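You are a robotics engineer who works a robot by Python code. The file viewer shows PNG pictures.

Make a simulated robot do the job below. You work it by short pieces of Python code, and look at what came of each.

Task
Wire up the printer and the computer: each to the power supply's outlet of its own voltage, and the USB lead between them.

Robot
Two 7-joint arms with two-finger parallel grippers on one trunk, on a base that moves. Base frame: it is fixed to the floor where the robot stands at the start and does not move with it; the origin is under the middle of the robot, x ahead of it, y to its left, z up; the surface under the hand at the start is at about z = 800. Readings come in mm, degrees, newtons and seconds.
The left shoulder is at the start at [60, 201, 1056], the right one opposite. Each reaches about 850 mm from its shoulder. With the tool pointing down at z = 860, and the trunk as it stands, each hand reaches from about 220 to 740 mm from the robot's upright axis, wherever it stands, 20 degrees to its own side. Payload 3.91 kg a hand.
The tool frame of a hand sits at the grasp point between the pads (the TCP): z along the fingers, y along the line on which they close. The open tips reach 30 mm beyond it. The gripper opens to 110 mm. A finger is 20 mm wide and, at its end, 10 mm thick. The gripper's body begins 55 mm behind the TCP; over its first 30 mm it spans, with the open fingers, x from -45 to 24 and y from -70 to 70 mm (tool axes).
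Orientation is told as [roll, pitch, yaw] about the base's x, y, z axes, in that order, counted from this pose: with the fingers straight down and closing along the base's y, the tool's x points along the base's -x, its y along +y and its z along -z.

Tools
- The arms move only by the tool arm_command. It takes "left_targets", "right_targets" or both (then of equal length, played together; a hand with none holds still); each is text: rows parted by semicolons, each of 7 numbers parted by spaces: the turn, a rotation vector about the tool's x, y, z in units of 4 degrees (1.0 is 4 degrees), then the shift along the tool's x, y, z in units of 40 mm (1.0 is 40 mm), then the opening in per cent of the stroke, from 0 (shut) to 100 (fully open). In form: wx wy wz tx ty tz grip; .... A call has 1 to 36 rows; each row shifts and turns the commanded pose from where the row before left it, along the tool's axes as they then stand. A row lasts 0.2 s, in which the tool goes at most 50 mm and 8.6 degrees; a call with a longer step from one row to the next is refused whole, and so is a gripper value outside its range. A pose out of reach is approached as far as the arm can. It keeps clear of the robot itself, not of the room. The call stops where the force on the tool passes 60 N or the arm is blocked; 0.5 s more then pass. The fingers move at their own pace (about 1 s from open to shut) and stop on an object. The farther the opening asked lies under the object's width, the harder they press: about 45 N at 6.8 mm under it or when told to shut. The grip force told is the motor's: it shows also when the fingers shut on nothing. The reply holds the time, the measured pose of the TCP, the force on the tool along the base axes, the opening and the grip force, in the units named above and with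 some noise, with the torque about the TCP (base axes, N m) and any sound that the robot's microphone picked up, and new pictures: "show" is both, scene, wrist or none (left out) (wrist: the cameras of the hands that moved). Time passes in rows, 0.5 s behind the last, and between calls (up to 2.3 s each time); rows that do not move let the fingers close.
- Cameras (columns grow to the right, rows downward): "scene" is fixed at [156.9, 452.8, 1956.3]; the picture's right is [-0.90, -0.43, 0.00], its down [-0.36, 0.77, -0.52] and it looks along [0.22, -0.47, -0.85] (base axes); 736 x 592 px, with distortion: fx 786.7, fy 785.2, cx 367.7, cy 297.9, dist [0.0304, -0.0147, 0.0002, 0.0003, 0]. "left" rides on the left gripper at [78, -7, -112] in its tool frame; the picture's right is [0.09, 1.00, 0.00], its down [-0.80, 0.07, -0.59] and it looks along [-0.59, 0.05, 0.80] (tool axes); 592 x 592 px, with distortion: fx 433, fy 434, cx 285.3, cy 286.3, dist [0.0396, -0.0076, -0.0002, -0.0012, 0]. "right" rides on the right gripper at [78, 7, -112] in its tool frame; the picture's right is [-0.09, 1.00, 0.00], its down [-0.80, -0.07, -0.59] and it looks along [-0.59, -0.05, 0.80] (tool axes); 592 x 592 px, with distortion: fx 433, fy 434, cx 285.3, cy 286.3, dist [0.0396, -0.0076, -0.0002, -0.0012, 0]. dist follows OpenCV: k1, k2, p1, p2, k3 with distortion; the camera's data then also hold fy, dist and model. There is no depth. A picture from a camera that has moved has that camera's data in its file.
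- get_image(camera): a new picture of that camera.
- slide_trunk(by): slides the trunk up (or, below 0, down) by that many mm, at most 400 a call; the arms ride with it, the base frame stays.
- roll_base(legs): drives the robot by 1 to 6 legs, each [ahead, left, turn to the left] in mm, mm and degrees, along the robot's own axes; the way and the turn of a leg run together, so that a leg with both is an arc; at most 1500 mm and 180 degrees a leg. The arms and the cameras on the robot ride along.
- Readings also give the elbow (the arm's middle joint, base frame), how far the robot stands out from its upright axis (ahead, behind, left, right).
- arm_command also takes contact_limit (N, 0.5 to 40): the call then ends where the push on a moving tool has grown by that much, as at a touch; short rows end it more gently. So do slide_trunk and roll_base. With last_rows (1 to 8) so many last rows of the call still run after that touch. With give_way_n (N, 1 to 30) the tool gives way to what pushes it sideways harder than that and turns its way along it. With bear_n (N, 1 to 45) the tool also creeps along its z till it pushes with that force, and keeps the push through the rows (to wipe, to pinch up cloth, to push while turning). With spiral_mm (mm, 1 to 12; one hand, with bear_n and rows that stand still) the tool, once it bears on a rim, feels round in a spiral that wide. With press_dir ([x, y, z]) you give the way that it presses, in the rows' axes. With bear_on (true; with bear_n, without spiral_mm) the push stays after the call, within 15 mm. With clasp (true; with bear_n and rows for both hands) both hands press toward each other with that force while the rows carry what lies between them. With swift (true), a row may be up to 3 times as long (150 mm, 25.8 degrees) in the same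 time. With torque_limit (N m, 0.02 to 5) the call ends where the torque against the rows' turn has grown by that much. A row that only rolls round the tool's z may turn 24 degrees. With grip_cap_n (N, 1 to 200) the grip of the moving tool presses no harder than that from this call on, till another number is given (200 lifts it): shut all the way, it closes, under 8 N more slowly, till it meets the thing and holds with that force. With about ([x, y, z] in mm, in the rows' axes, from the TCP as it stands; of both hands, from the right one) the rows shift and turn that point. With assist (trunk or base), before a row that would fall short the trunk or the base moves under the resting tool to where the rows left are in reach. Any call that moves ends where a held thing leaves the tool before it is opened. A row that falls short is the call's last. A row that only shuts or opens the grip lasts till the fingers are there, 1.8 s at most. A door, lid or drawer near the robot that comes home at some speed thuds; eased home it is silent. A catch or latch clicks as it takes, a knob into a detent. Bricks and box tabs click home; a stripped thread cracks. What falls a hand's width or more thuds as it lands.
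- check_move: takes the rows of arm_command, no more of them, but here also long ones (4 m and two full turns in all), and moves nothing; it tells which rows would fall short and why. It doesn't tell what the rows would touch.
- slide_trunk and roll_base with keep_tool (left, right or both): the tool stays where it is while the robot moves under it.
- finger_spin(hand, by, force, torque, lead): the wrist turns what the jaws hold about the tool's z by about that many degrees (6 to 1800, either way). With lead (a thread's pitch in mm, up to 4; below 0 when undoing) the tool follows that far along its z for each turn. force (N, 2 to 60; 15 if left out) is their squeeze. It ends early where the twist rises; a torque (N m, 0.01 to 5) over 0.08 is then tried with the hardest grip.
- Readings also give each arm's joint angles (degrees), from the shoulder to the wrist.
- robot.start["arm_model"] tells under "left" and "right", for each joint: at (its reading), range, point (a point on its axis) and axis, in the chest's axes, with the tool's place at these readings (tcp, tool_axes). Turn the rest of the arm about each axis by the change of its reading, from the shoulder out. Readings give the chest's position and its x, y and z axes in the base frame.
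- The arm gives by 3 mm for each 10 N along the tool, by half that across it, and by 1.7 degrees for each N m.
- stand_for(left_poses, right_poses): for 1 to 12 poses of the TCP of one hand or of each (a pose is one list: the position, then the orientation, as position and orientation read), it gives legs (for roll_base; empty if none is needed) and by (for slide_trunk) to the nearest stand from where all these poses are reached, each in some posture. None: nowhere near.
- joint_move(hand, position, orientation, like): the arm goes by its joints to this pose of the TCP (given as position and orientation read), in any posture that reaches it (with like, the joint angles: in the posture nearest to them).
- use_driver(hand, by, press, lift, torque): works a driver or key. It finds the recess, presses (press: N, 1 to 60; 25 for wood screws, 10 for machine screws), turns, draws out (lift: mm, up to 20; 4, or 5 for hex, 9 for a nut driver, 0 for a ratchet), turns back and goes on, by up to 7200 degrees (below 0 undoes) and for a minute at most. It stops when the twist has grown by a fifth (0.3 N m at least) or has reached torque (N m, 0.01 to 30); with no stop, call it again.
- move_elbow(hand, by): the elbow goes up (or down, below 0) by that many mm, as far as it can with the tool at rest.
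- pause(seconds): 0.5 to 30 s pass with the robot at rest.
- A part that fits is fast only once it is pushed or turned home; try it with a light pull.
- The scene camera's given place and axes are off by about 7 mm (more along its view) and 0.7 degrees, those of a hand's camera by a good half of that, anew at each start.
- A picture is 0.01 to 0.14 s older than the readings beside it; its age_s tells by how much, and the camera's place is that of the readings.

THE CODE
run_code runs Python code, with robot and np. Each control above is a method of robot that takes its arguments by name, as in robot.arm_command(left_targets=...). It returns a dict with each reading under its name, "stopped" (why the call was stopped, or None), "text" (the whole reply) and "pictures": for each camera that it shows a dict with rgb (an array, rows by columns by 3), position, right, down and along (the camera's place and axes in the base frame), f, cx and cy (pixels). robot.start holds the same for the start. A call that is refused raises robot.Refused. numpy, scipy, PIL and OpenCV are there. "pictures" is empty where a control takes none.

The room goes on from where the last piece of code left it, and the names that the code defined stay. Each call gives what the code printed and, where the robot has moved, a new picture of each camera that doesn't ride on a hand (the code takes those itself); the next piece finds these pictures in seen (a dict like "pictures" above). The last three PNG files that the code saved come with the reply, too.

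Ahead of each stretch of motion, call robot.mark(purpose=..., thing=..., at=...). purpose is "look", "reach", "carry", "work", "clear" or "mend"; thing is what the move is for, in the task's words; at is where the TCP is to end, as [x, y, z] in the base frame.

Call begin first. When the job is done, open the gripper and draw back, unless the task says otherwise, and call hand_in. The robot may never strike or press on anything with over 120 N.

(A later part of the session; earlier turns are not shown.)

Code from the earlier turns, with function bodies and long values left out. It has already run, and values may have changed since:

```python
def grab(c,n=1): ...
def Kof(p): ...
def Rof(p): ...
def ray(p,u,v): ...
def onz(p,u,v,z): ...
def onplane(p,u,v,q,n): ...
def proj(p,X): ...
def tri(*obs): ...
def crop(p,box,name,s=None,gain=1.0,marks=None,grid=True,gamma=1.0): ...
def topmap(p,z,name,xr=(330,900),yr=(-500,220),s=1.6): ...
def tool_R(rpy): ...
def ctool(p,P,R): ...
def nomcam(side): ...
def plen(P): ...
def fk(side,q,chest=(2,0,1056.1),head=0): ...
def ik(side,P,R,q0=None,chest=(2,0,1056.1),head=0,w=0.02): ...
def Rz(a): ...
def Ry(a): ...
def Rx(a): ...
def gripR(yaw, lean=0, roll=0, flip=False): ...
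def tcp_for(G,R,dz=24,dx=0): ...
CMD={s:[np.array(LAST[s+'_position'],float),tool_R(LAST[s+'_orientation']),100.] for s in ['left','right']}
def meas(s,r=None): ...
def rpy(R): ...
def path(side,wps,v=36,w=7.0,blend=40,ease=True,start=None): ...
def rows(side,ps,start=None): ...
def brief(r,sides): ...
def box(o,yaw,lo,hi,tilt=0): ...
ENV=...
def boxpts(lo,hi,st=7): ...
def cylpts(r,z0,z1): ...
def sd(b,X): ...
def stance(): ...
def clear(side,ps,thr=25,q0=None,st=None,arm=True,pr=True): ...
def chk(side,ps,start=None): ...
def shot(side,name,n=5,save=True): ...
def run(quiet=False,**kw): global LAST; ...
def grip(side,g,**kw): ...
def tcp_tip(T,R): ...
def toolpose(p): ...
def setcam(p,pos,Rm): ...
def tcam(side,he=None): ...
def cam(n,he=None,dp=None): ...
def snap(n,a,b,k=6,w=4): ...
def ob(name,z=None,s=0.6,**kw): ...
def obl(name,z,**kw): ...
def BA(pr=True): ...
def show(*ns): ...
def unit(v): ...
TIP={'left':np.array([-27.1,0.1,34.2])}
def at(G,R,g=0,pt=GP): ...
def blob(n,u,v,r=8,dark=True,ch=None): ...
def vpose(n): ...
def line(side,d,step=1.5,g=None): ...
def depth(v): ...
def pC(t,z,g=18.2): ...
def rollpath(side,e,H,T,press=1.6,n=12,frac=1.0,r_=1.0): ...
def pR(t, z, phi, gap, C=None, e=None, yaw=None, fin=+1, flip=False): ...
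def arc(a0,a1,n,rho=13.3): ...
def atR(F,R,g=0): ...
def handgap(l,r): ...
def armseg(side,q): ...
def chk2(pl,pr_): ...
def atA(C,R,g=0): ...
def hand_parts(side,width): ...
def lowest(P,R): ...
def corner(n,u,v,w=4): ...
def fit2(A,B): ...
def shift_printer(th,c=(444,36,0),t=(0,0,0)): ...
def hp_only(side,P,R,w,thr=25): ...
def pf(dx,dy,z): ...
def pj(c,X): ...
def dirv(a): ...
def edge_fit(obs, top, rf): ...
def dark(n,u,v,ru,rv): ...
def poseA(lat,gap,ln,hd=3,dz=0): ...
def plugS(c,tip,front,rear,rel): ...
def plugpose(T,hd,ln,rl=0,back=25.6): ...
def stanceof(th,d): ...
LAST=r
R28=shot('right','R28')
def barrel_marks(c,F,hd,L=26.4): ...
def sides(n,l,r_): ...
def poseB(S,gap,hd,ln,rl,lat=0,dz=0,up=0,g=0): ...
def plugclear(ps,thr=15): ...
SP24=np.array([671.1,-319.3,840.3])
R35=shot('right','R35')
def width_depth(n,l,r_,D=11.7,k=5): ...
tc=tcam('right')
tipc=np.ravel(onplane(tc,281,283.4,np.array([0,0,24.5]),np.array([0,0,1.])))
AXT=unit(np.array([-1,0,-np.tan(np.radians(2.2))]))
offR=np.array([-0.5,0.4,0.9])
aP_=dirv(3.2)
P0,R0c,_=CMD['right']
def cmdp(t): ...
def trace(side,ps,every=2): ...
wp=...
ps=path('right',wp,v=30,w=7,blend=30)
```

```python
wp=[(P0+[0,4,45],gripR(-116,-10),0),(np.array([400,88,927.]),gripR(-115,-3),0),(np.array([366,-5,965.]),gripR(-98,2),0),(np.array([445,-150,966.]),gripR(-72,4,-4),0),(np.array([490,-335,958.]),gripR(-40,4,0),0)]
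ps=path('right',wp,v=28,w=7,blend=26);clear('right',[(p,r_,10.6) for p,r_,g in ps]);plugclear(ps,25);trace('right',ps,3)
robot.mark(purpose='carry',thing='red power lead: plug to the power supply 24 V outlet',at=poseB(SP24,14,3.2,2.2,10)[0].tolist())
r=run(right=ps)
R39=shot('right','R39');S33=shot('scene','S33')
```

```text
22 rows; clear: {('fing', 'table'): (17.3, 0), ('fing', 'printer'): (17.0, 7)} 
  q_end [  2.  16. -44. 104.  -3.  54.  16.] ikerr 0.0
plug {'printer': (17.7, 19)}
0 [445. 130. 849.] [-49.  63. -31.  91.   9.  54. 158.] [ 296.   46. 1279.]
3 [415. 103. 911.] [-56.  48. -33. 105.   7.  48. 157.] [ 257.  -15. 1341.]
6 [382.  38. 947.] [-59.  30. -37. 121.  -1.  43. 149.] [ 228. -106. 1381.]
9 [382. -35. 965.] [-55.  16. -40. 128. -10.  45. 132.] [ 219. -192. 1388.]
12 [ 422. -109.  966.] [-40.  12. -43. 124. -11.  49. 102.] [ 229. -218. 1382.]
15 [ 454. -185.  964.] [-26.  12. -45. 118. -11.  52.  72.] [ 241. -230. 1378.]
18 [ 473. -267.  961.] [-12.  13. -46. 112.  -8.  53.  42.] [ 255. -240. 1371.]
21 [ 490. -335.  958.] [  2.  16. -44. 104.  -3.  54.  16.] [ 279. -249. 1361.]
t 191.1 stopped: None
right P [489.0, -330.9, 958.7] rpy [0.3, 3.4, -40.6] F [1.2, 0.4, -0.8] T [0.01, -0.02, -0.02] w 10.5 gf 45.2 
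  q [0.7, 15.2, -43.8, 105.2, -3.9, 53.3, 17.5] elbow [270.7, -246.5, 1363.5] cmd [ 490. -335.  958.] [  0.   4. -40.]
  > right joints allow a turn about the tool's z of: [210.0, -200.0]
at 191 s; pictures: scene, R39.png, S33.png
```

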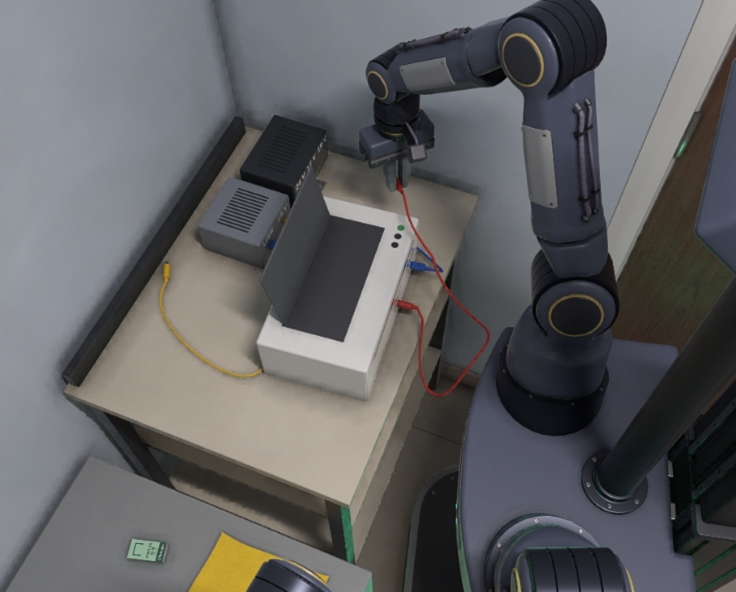

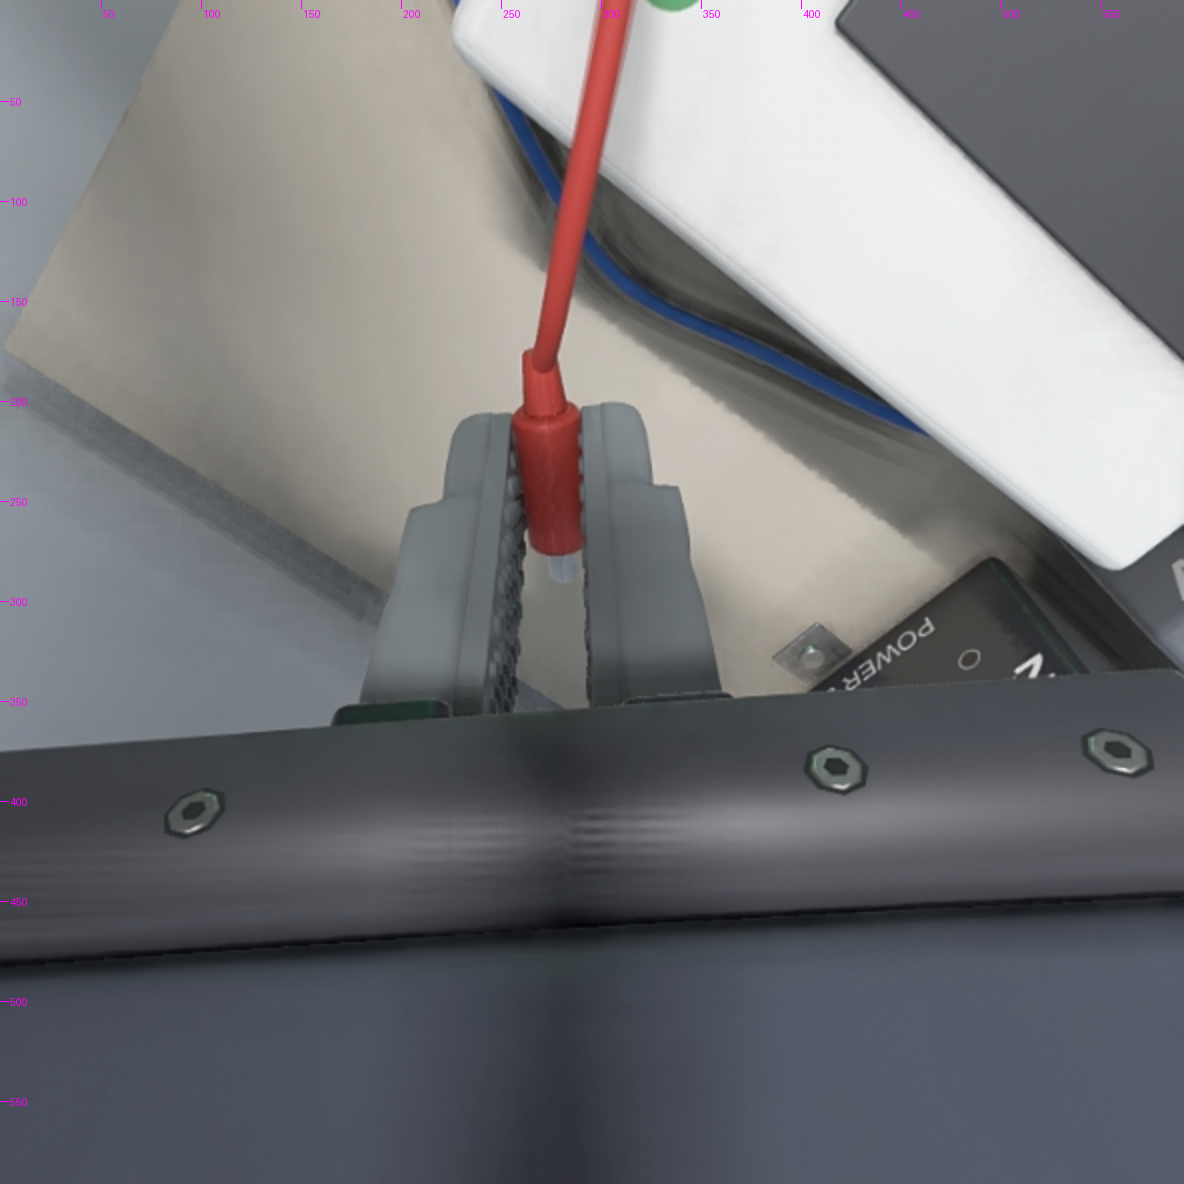

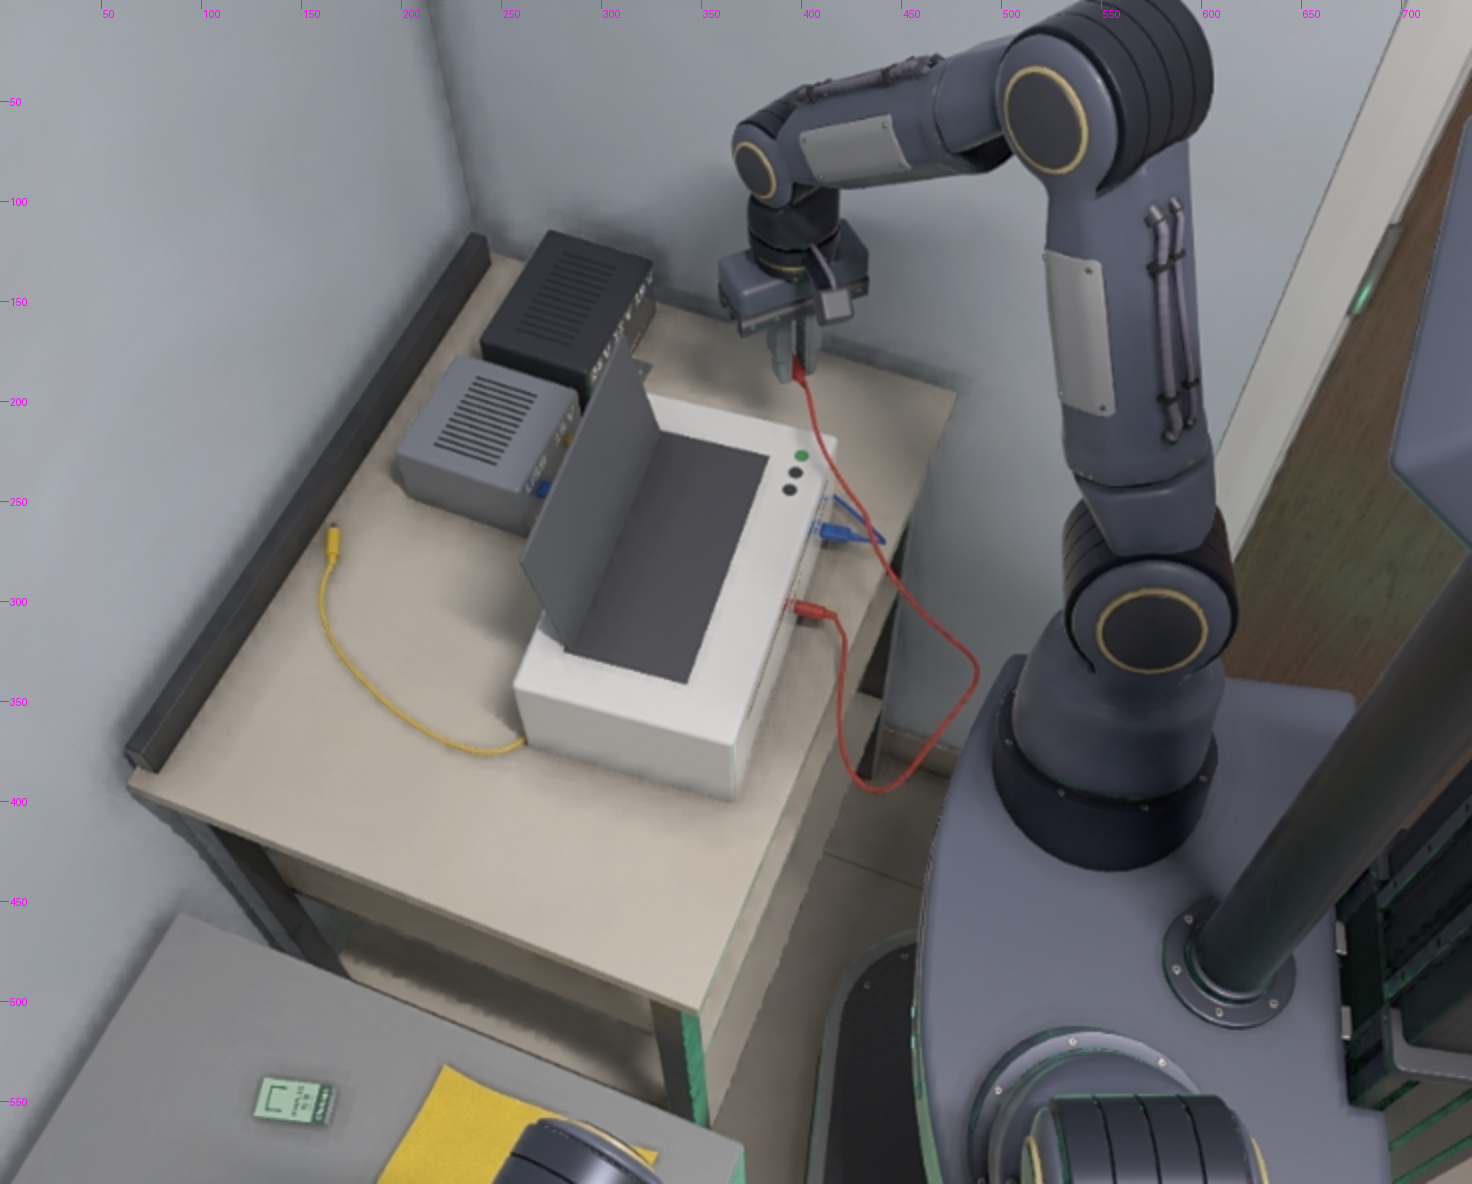

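```python
offR=np.array([-0.5,1.2,0.9])
wp=[(np.array([548,-360,922.]),gripR(-10,2,5),0),cmdp(poseB(SP24,34,3.2,2,10,lat=-5,dz=10)),cmdp(poseB(SP24,12,3.2,2.4,10))]
ps=path('right',wp,v=24,w=6,blend=22);clear('right',[(p,r_,10.6) for p,r_,g in ps]);plugclear(ps,25)
r=run(right=ps+[ps[-1]])
R40=shot('right','R40',n=6);P,R=vpose('R40');print(P-CMD['right'][0],rpy(R),'tip',P+R@TIP['right'])
c=cam('R40');crop(R40,(235,255,325,360),'a.png',gamma=0.6,marks=[pj(c,SP24)])
```

```text
11 rows; clear: {('body', 'printer'): (20.2, 10), ('fing', 'psu'): (22.2, 10)} 
  q_end [ 24.  44. -23.  72.  10.  60. -30.] ikerr 0.0
plug {'psu': (6.6, 10)}
t 193.9 stopped: None
right P [635.7, -323.1, 865.2] rpy [9.9, 1.7, 3.0] F [1.0, -0.4, 1.5] T [-0.04, -0.02, 0.03] w 10.5 gf 44.9 
  q [23.3, 43.3, -23.0, 73.2, 9.9, 59.0, -30.0] elbow [407.4, -269.2, 1256.0] cmd [ 635.5  -326.44  864.54] [10.01  2.36  3.62]
  > right joints allow a turn about the tool's z of: [230.0, -170.0]
[-0.58  1.56 -0.1 ] [9.93 1.9  3.3 ] tip [ 659.27 -319.77  839.5 ]
at 194 s; pictures: scene, R40.png, a.png
```

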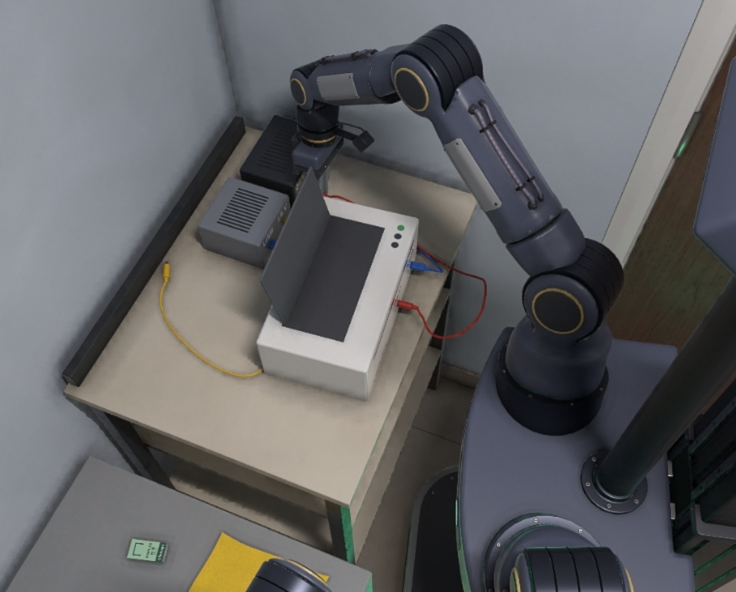

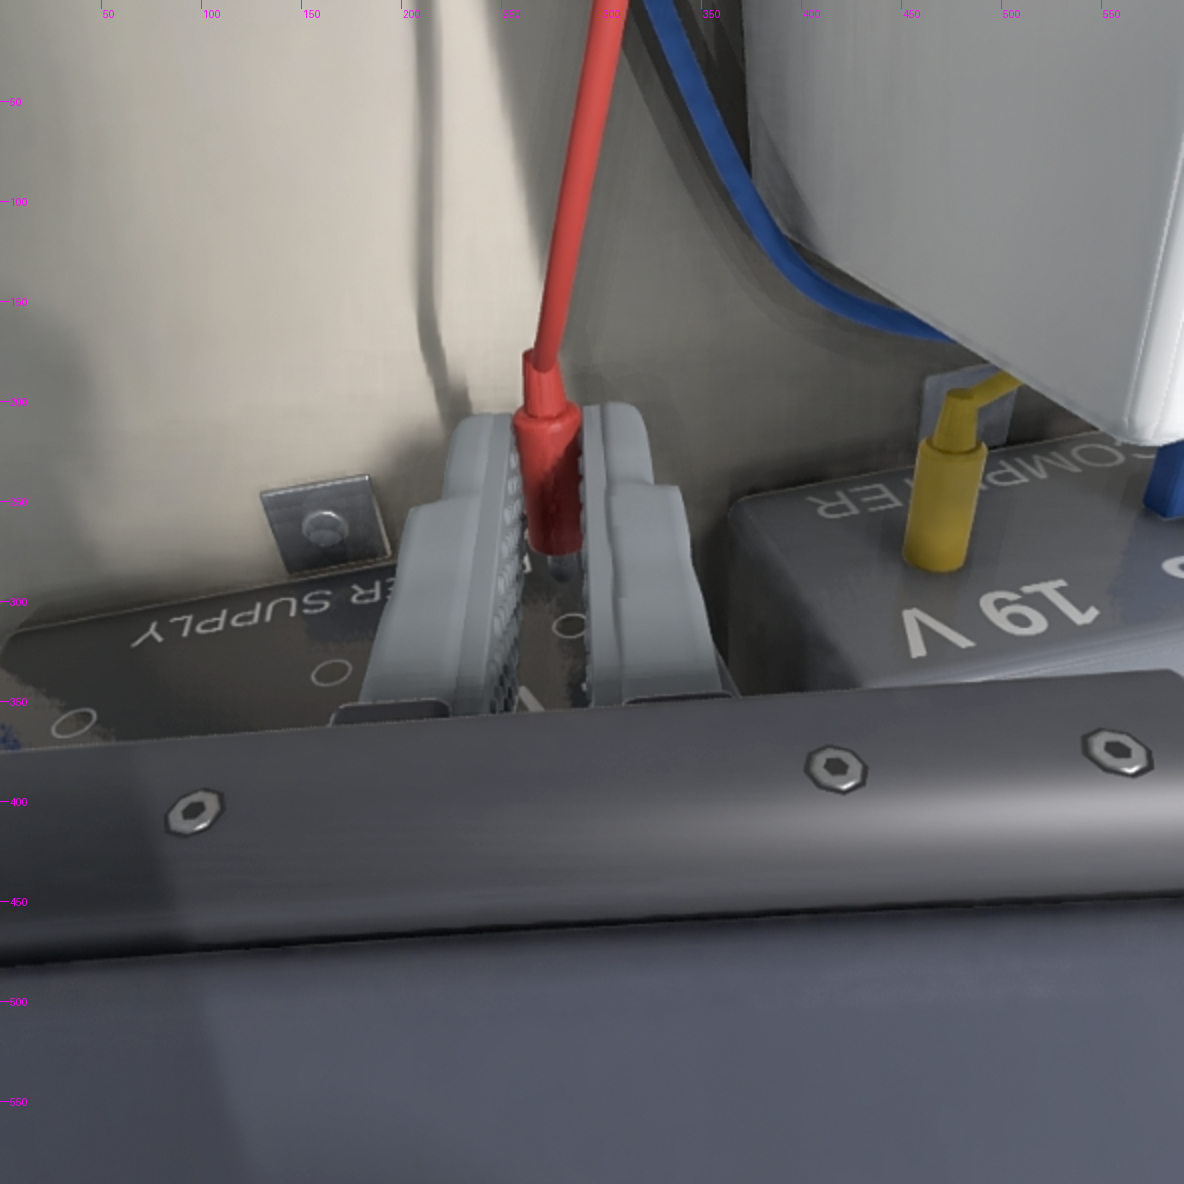

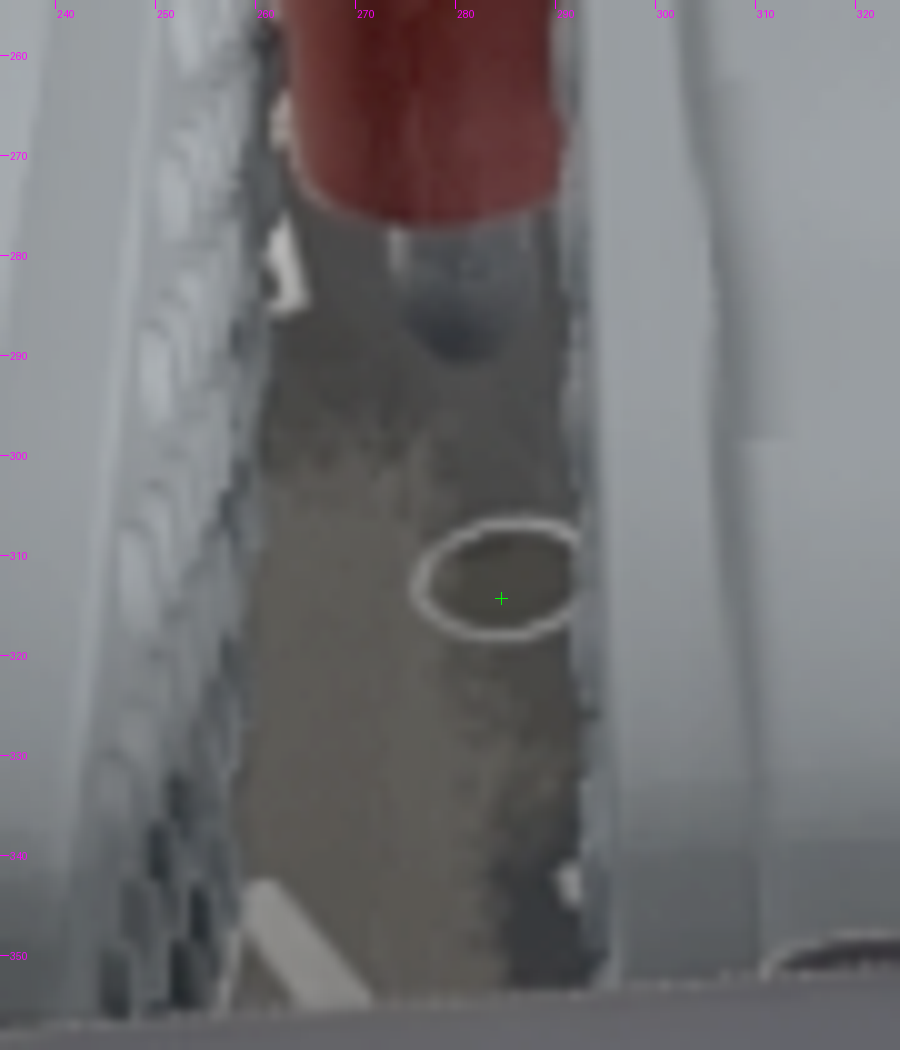

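```python
c=cam('R40');P,R=vpose('R40');T=P+R@TIP['right']
u24=(285.3,312.3);print(onz(c,*u24,840.3),onplane(c,*u24,SP24,aP_),'tip on face',T+aP_*((SP24-T)@aP_))
print('12',onz(c,165.6,336,840.3),'19',onz(c,37,361.3,840.3),'yellow',onz(c,466.5,277,840.3))
t=tri((cam('R30'),123.2,273.3),(cam('R31'),83.8,347.3),(cam('R39'),484,329.3),(c,*u24),(cam('R35'),116.5,232));print(t)
crop(R40,(15,315,195,385),'a.png',gamma=0.6,marks=[(165.6,336),(37,361.3)]);crop(R39,(460,310,510,350),'b.png',gamma=0.6,marks=[(484,329.3)]);crop(R35,(95,212,140,250),'c.png',gamma=0.6,marks=[(116.5,232)])
```

```text
[ 670.12 -318.97  840.3 ] [ 671.07 -318.79  839.08] tip on face [ 671.09 -319.11  839.5 ]
12 [ 673.07 -366.64  840.3 ] 19 [ 675.88 -414.33  840.3 ] yellow [ 665.54 -242.12  840.3 ]
(array([ 670.39, -319.13,  840.8 ]), [0.3, 0.3, 0.7, 0.5, 0.6])
at 194 s; pictures: a.png, b.png, c.png
```

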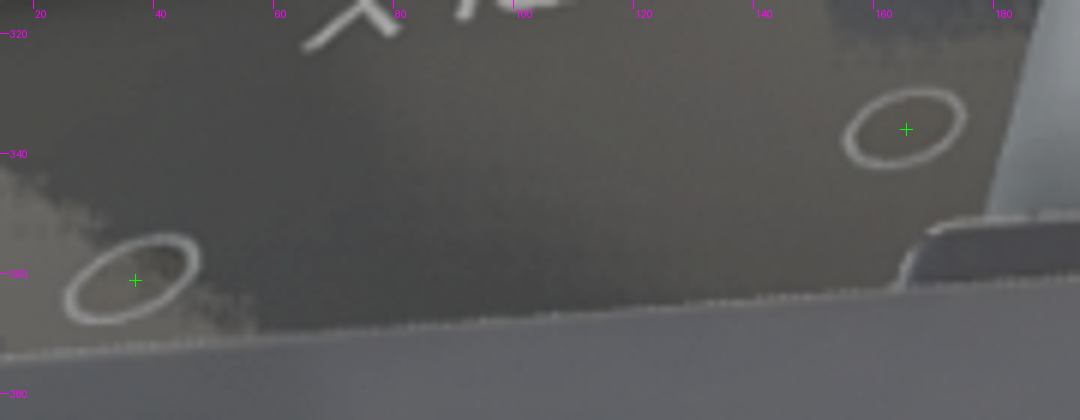

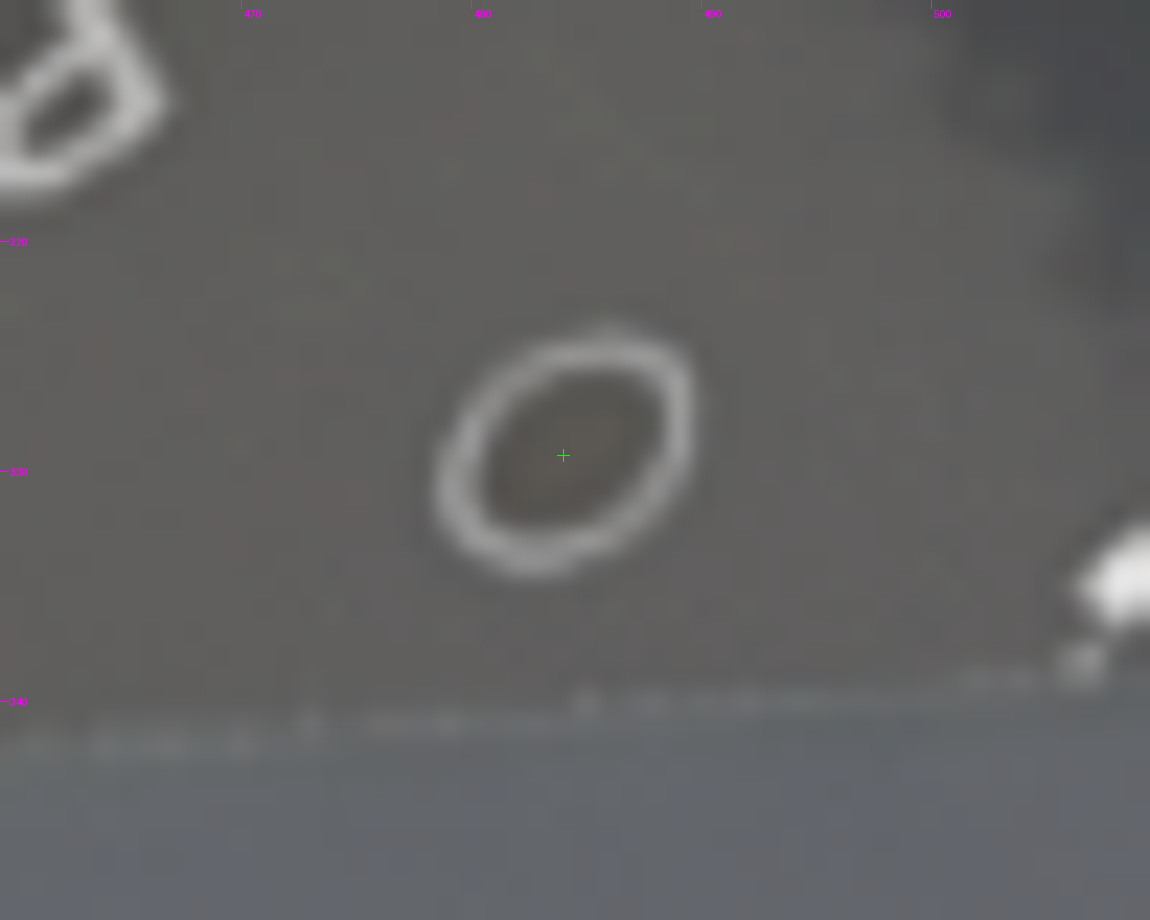

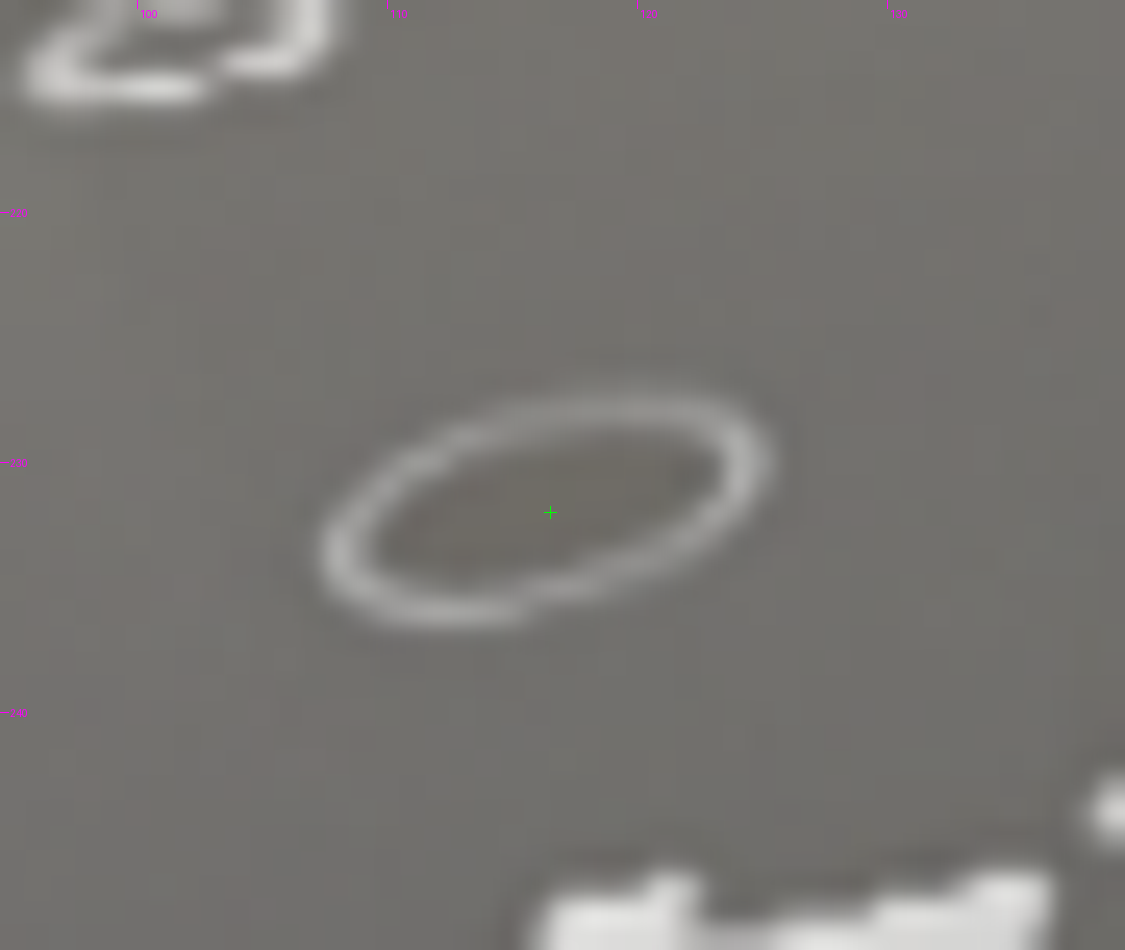

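```python
P0,R0c,_=CMD['right'];corr=0.1*dirv(93)+[0,0,0.5]
P1=P0+corr+8*aP_
ps=[(P0+corr*f+8*f*aP_,R0c,0) for f in (0.35,0.7,1)]+[(P1+aP_*d,R0c,0) for d in np.arange(1.2,23,1.2)]
robot.mark(purpose='work',thing='red power lead: press the plug home in the 24 V outlet',at=(P0+21.5*aP_).tolist())
r=run(right=ps,contact_limit=18)
R41=shot('right','R41',save=False);P,R=vpose('R41');print('tip',P+R@TIP['right'],rpy(R));crop(R41,(205,210,345,360),'a.png',gamma=0.7)
```

```text
t 199.0 stopped: stopped in row 22 (right hand): the force on the tool changed by as much as was asked; the commanded pose now lies on the row's line, as far along as the tool got
right P [658.1, -324.8, 866.3] rpy [10.0, 2.8, 3.4] F [-3.3, -0.1, 0.8] T [0.05, 0.09, 0.05] w 10.5 gf 45.0 
  q [23.5, 47.1, -22.7, 65.8, 9.7, 63.7, -28.3] elbow [422.9, -262.5, 1239.4] cmd [ 658.12 -325.08  865.04] [10.01  2.36  3.62]
  > right joints allow a turn about the tool's z of: [220.0, -160.0]
  > heard: snap
  > stopped in row 22 (right hand): the force on the tool changed by as much as was asked; the commanded pose now lies on the row's line, as far along as the tool got
tip [ 681.88 -319.6   840.14] [9.95 2.64 3.49]
at 199 s; pictures: scene, a.png
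```

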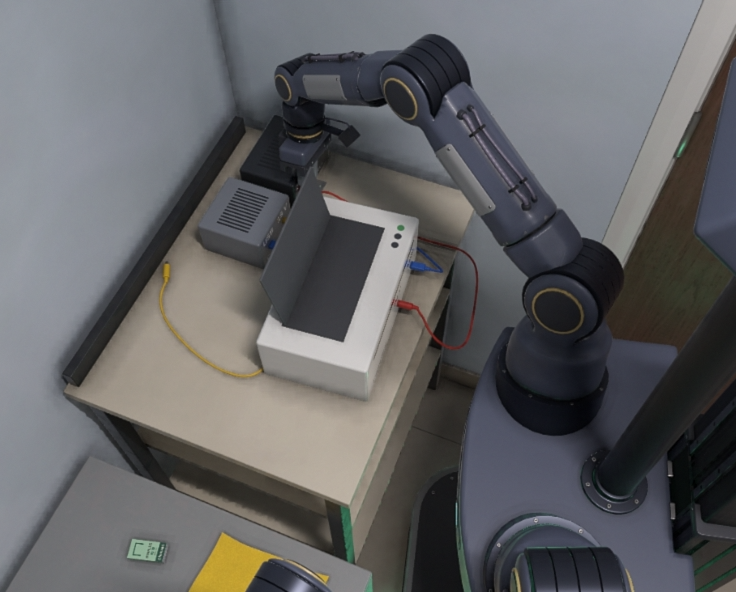

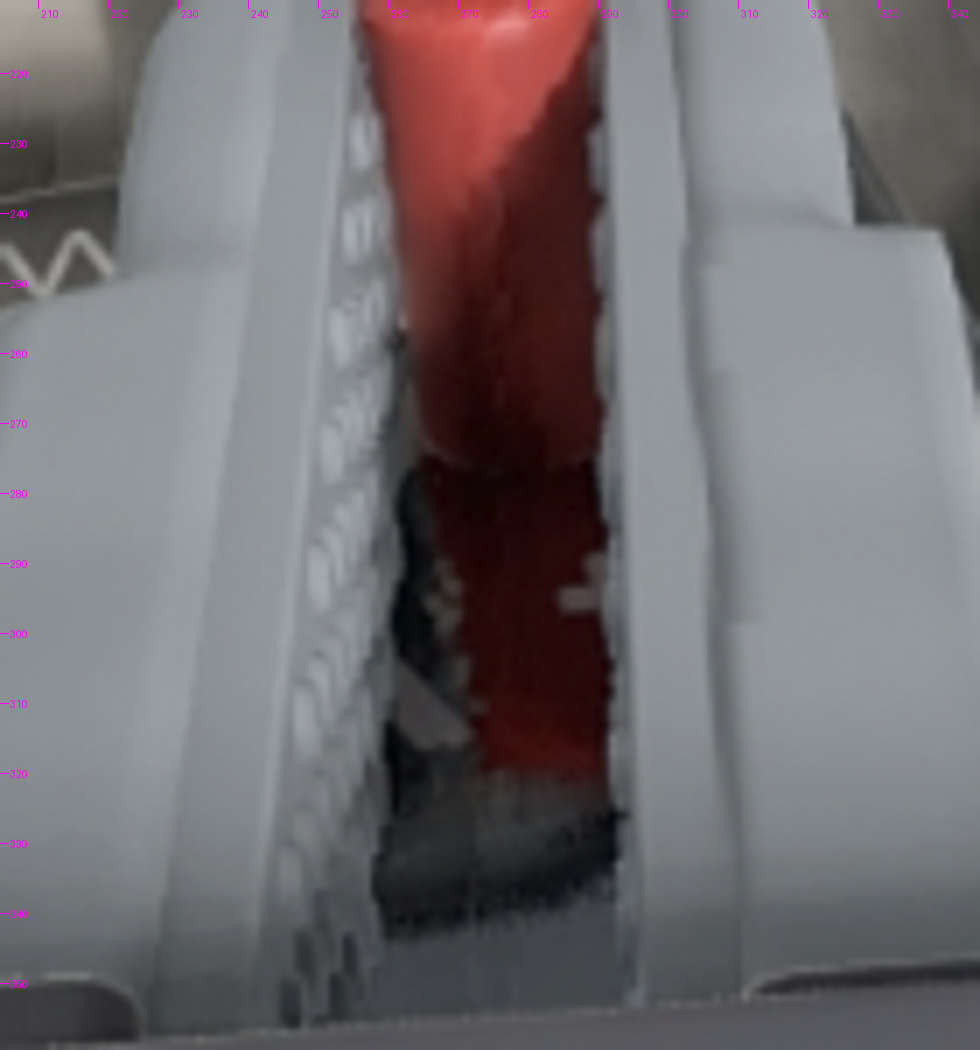

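```python
ps=line('right',-aP_*3.5,0.6);ps+=[ps[-1]]*3
robot.mark(purpose='work',thing='red power lead: light pull on the plug in the 24 V outlet',at=ps[-1][0].tolist())
r=run(right=ps,contact_limit=9)
R42=shot('right','R42',save=False);P,R=vpose('R42');print('tip',P+R@TIP['right'],rpy(R))
for n in ['R41','R42']: print(n,corner(n,284.5,296,3),corner(n,272,315,3))
S34=shot('scene','S34',n=12,save=False);crop(S34,(125,225,205,320),'a.png',gamma=0.7)
crop(R35,(435,260,592,350),'b.png',gamma=0.7);crop(R28,(360,150,592,360),'c.png',gamma=0.6)
```

```text
t 200.9 stopped: stopped in row 7 (right hand): the force on the tool changed by as much as was asked; the commanded pose now lies on the row's line, as far along as the tool got
right P [657.6, -324.7, 866.0] rpy [9.9, 1.6, 3.2] F [1.6, 0.4, -2.3] T [-0.03, -0.03, -0.02] w 10.5 gf 45.5 
  q [23.5, 46.2, -22.5, 67.4, 9.9, 61.8, -28.8] elbow [422.8, -269.6, 1239.5] cmd [ 657.62 -325.1   865.04] [10.01  2.36  3.62]
  > right joints allow a turn about the tool's z of: [220.0, -160.0]
  > stopped in row 7 (right hand): the force on the tool changed by as much as was asked; the commanded pose now lies on the row's line, as far along as the tool got
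tip [ 681.23 -319.56  840.57] [9.89 1.84 3.41]
R41 [284.04 294.92] [271.85 314.71]
R42 [284.2  296.77] [272.36 316.18]
at 201 s; pictures: scene, a.png, b.png, c.png
```

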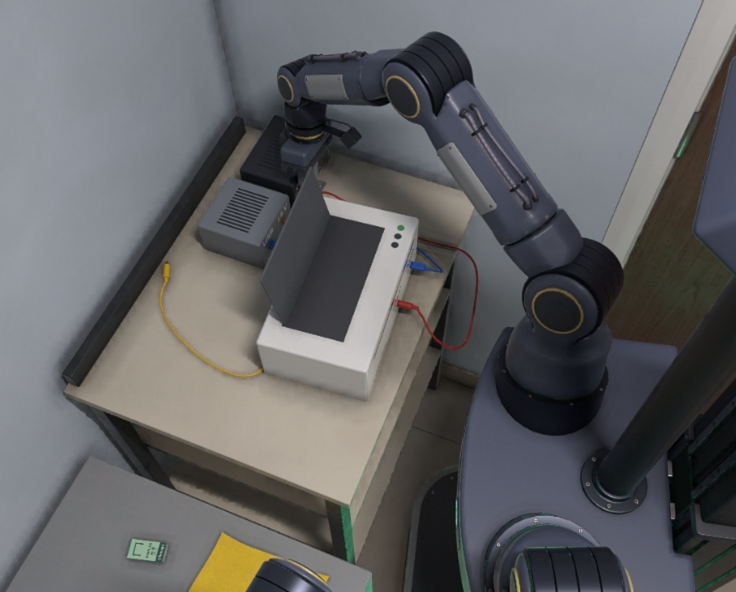

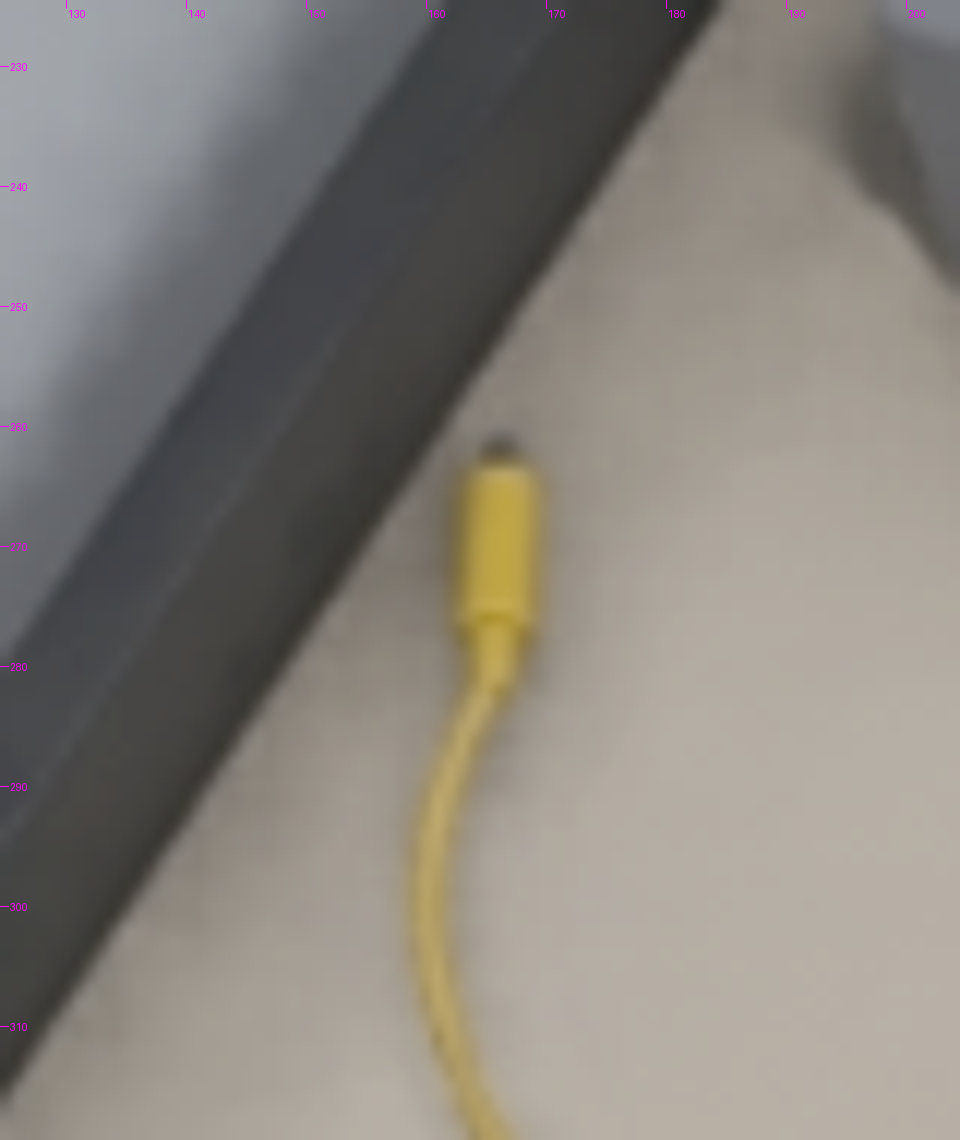

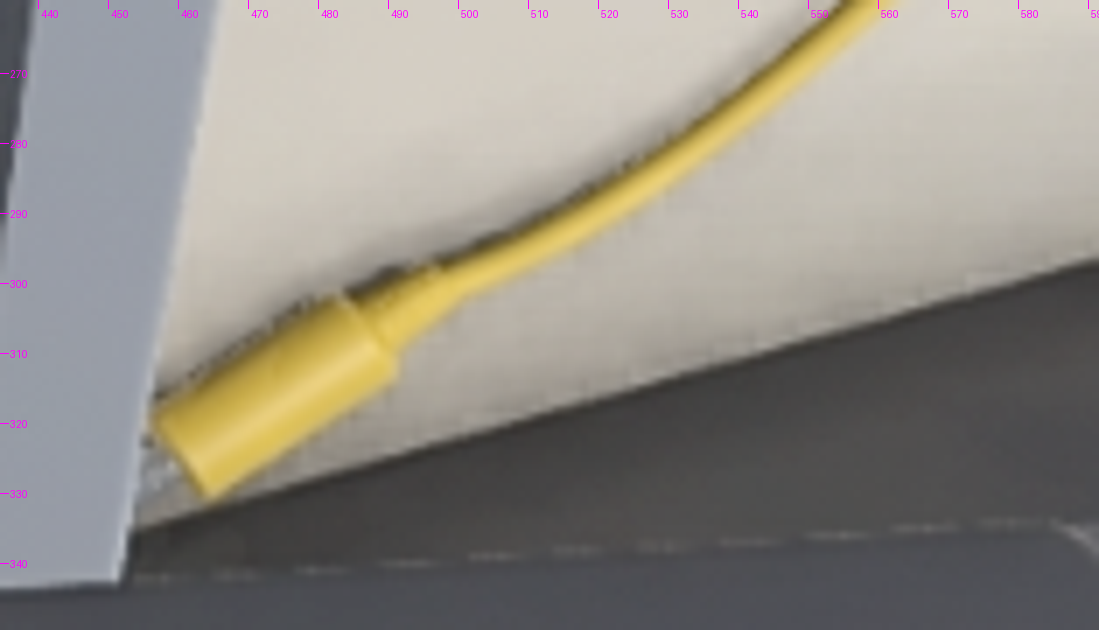

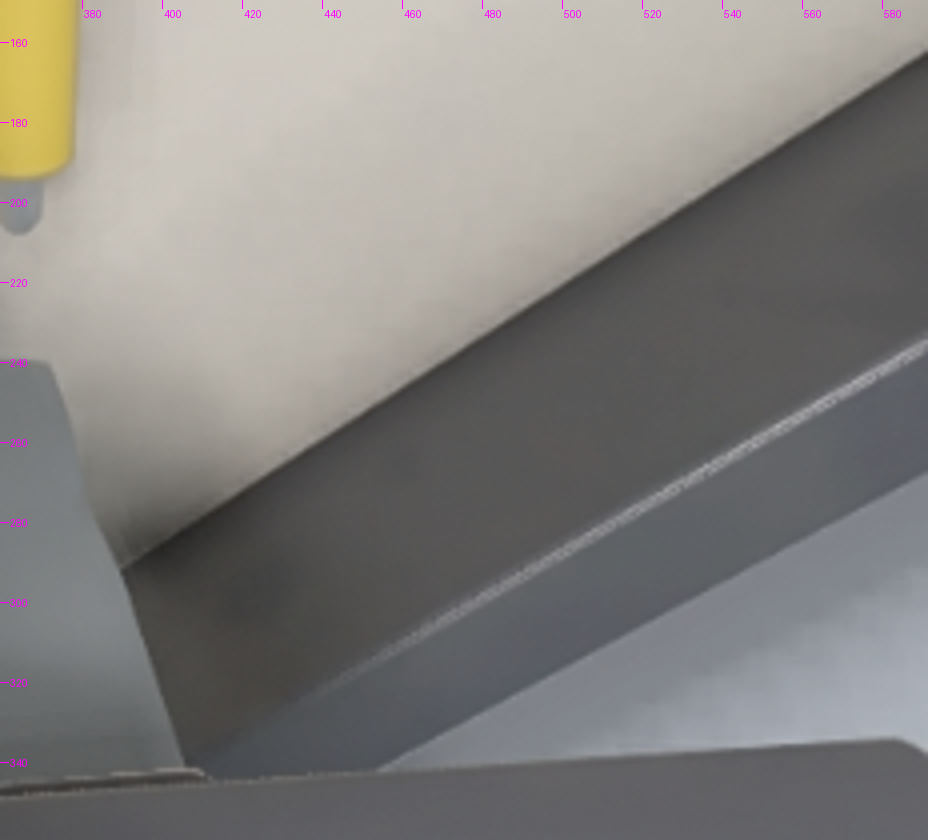

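```python
cs=cam('S34');c5=cam('R35');c8=cam('R28')
Y2,h2=plugS(cs,(166.2,260.7),(166.2,264.5),(165.8,277.3),(165.7,282))
print('R35',onz(c5,460.5,325,806),onz(c5,487.3,306.8,806),onz(c5,497.5,300,806))
for nm,a,b in [('front',(166.2,264.5),(460.5,325)),('rear',(165.8,277.3),(487.3,306.8))]: print(nm,tri((cs,*a),(c5,*b)))
E=np.array([onz(c8,u,v,800) for u,v in snap('R28',(400,285),(585,166))]);print('ledge foot R28',E[[0,-1]])
E2=np.array([onz(c5,u,v,800) for u,v in snap('R35',(470,330.5),(585,298))]);print('ledge foot R35',E2[[0,-1]])
E3=np.array([onz(cs,u,v,800) for u,v in snap('S34',(180,231),(130,309))]);print('ledge foot S',E3[[0,-1]])
tp=onplane(c8,520,275,E[2],dirv(3.4));print('top front',tp,'top back',onz(c8,520,306.5,tp[2]),'scene top back',onz(cs,142,254,tp[2]))
crop(S34,(190,0,290,140),'a.png',gamma=0.8)
e=snap('S34',(218,15),(234,100),w=6);print(e)
print([onplane(cs,u,v,ENV['rwall'][0],dirv(93.5)).round() for u,v in e])
```

```text
[[825.2, -96.8, 806.0], [820.7, -89.9, 806.0], [806.7, -66.8, 806.0], [801.5, -58.4, 806.0]] head -58.3 len 45.1 27.1
R35 [818.93 -87.12 806.  ] [805.38 -65.76 806.  ] [800.45 -57.75 806.  ]
front (array([818.5 , -88.48, 807.81]), [1.1, 1.1])
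rear (array([805.6 , -66.19, 806.63]), [0.6, 0.6])
ledge foot R28 [[835.17 -73.9  800.  ]
 [829.5   24.38 800.  ]]
ledge foot R35 [[834.5  -70.75 800.  ]
 [827.71  42.35 800.  ]]
ledge foot S [[ 840.37 -165.57  800.  ]
 [ 830.63   10.99  800.  ]]
top front [832.14 -23.54 838.68] top back [849.41 -30.22 838.68] scene top back [851.75 -75.38 838.68]
[[215.35  15.5 ]
 [218.84  32.44]
 [222.83  49.3 ]
 [226.32  66.24]
 [230.11  83.13]
 [233.71 100.06]]
[array([ 893., -458., 1042.]), array([ 893., -458., 1005.]), array([ 892., -458.,  968.]), array([ 892., -458.,  928.]), array([ 892., -458.,  887.]), array([ 892., -458.,  843.])]
at 201 s; pictures: a.png
```

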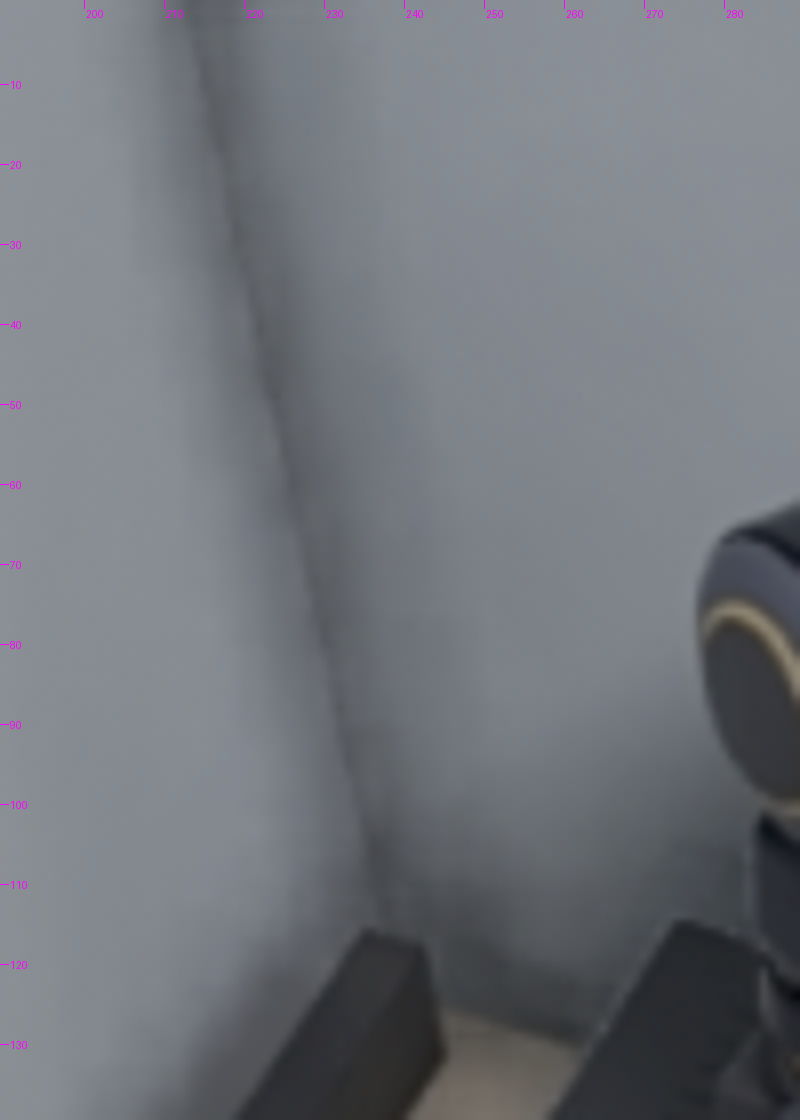

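```python
ENV['ledge']=box((839.7,-150,800),3.4,(0,-290,0),(18,310,39));ENV['bwall']=box((870,-150,0),3.4,(0,-400,0),(100,900,2500))
ENV['psu']=box((669.2,-293.3,800),3.3,(0,-147,0),(107,0,72))
tc=tcam('right')
for nm,uv in [('tip inner',(291,202.5)),('tip outer',(318,205)),('tip outer2',(323,220)),('step in',(326,242)),('step out',(338.5,242.5)),('up1',(344,280)),('up2',(358,343))]:
    print(nm,np.ravel(onplane(tc,*uv,np.array([10.,0,0]),np.array([1.,0,0]))).round(1))
FY2=np.array([819.2,-88.2,805.85]);hY2=-58.3
def gpose(F,hd,ln,rl,back,side_,op,zlow=800.7):
    R=gripR(hd,ln,rl);G=F-back*dirv(hd)+side_*dirv(hd-90)
    low=min((R@np.array([x,y,29.4]))[2] for x in(-10,10) for y in(-op/2-4,op/2+4));zt=(zlow-G[2]-low)/-R[2,2]*1.0
    # TCP so that the lowest fingertip corner is at zlow and the tool axis passes through G
    P=G.copy();P=G-R[:,2]*((zlow-low-G[2])/-R[2,2]);return P,R
for ln,rl in [(-15,0),(-20,0),(-20,3),(-25,3),(-20,6)]:
    P,R=gpose(FY2,hY2,ln,rl,17.5,2.5,19);print(ln,rl,P,'axis z in tool',(R.T@(FY2-17.5*dirv(hY2)-P)).round(1),hp_only('right',P,R,19))
    res,q=clear('right',[(P,R,17.3)],q0=[0,60,-16,50,-6,66,60],pr=False);print('    ',q.round(),{k:v for k,v in res.items() if k[0] in('wj','fore','elbow')})
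```

```text
tip inner [10.   6.2 25.9]
tip outer [10.  15.2 22.2]
tip outer2 [10.  16.  11.6]
step in [10.  15.8 -1.8]
step out [10.  19.3 -2.6]
up1 [ 10.   18.7 -20.9]
up2 [ 10.   19.  -43.7]
-15 0 [804.24 -68.73 831.69] axis z in tool [-0.   2.5 26.7] {('fing', 'table'): 0.1, ('fing', 'ledge'): 1.6, ('body', 'bwall'): 5.2}
     [  0.  81. -24.  23. -12.  71.  75.] {('fore', 'support'): (13.4, 0)}
-20 0 [802.92 -66.6  831.75] axis z in tool [ 0.   2.5 27.6] {('fing', 'table'): 0.1, ('fing', 'ledge'): 2.7, ('body', 'bwall'): 8.8}
     [ -3.  80. -27.  28. -14.  68.  79.] {('fore', 'support'): (16.3, 0)}
-20 3 [801.61 -67.12 832.41] axis z in tool [ 0.   2.5 28.4] {('fing', 'table'): -0.2, ('fing', 'ledge'): 4.1, ('body', 'bwall'): 13.0}
     [ -4.  77. -27.  35. -13.  61.  80.] {('fore', 'support'): (24.8, 0)}
-25 3 [800.23 -64.87 832.24] axis z in tool [ 0.1  2.5 29.3] {('fing', 'table'): -0.2, ('fing', 'ledge'): 5.3, ('body', 'bwall'): 16.7}
     [ -7.  78. -31.  38. -16.  59.  84.] {('fore', 'support'): (21.5, 0)}
-20 6 [800.23 -67.67 832.99] axis z in tool [ 0.1  2.5 29.3] {('fing', 'table'): -0.5, ('fing', 'ledge'): 5.5, ('body', 'bwall'): 17.3}
     [ -5.  74. -28.  41. -13.  55.  81.] {}
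at 201 s; pictures: none, as the robot has not moved
```

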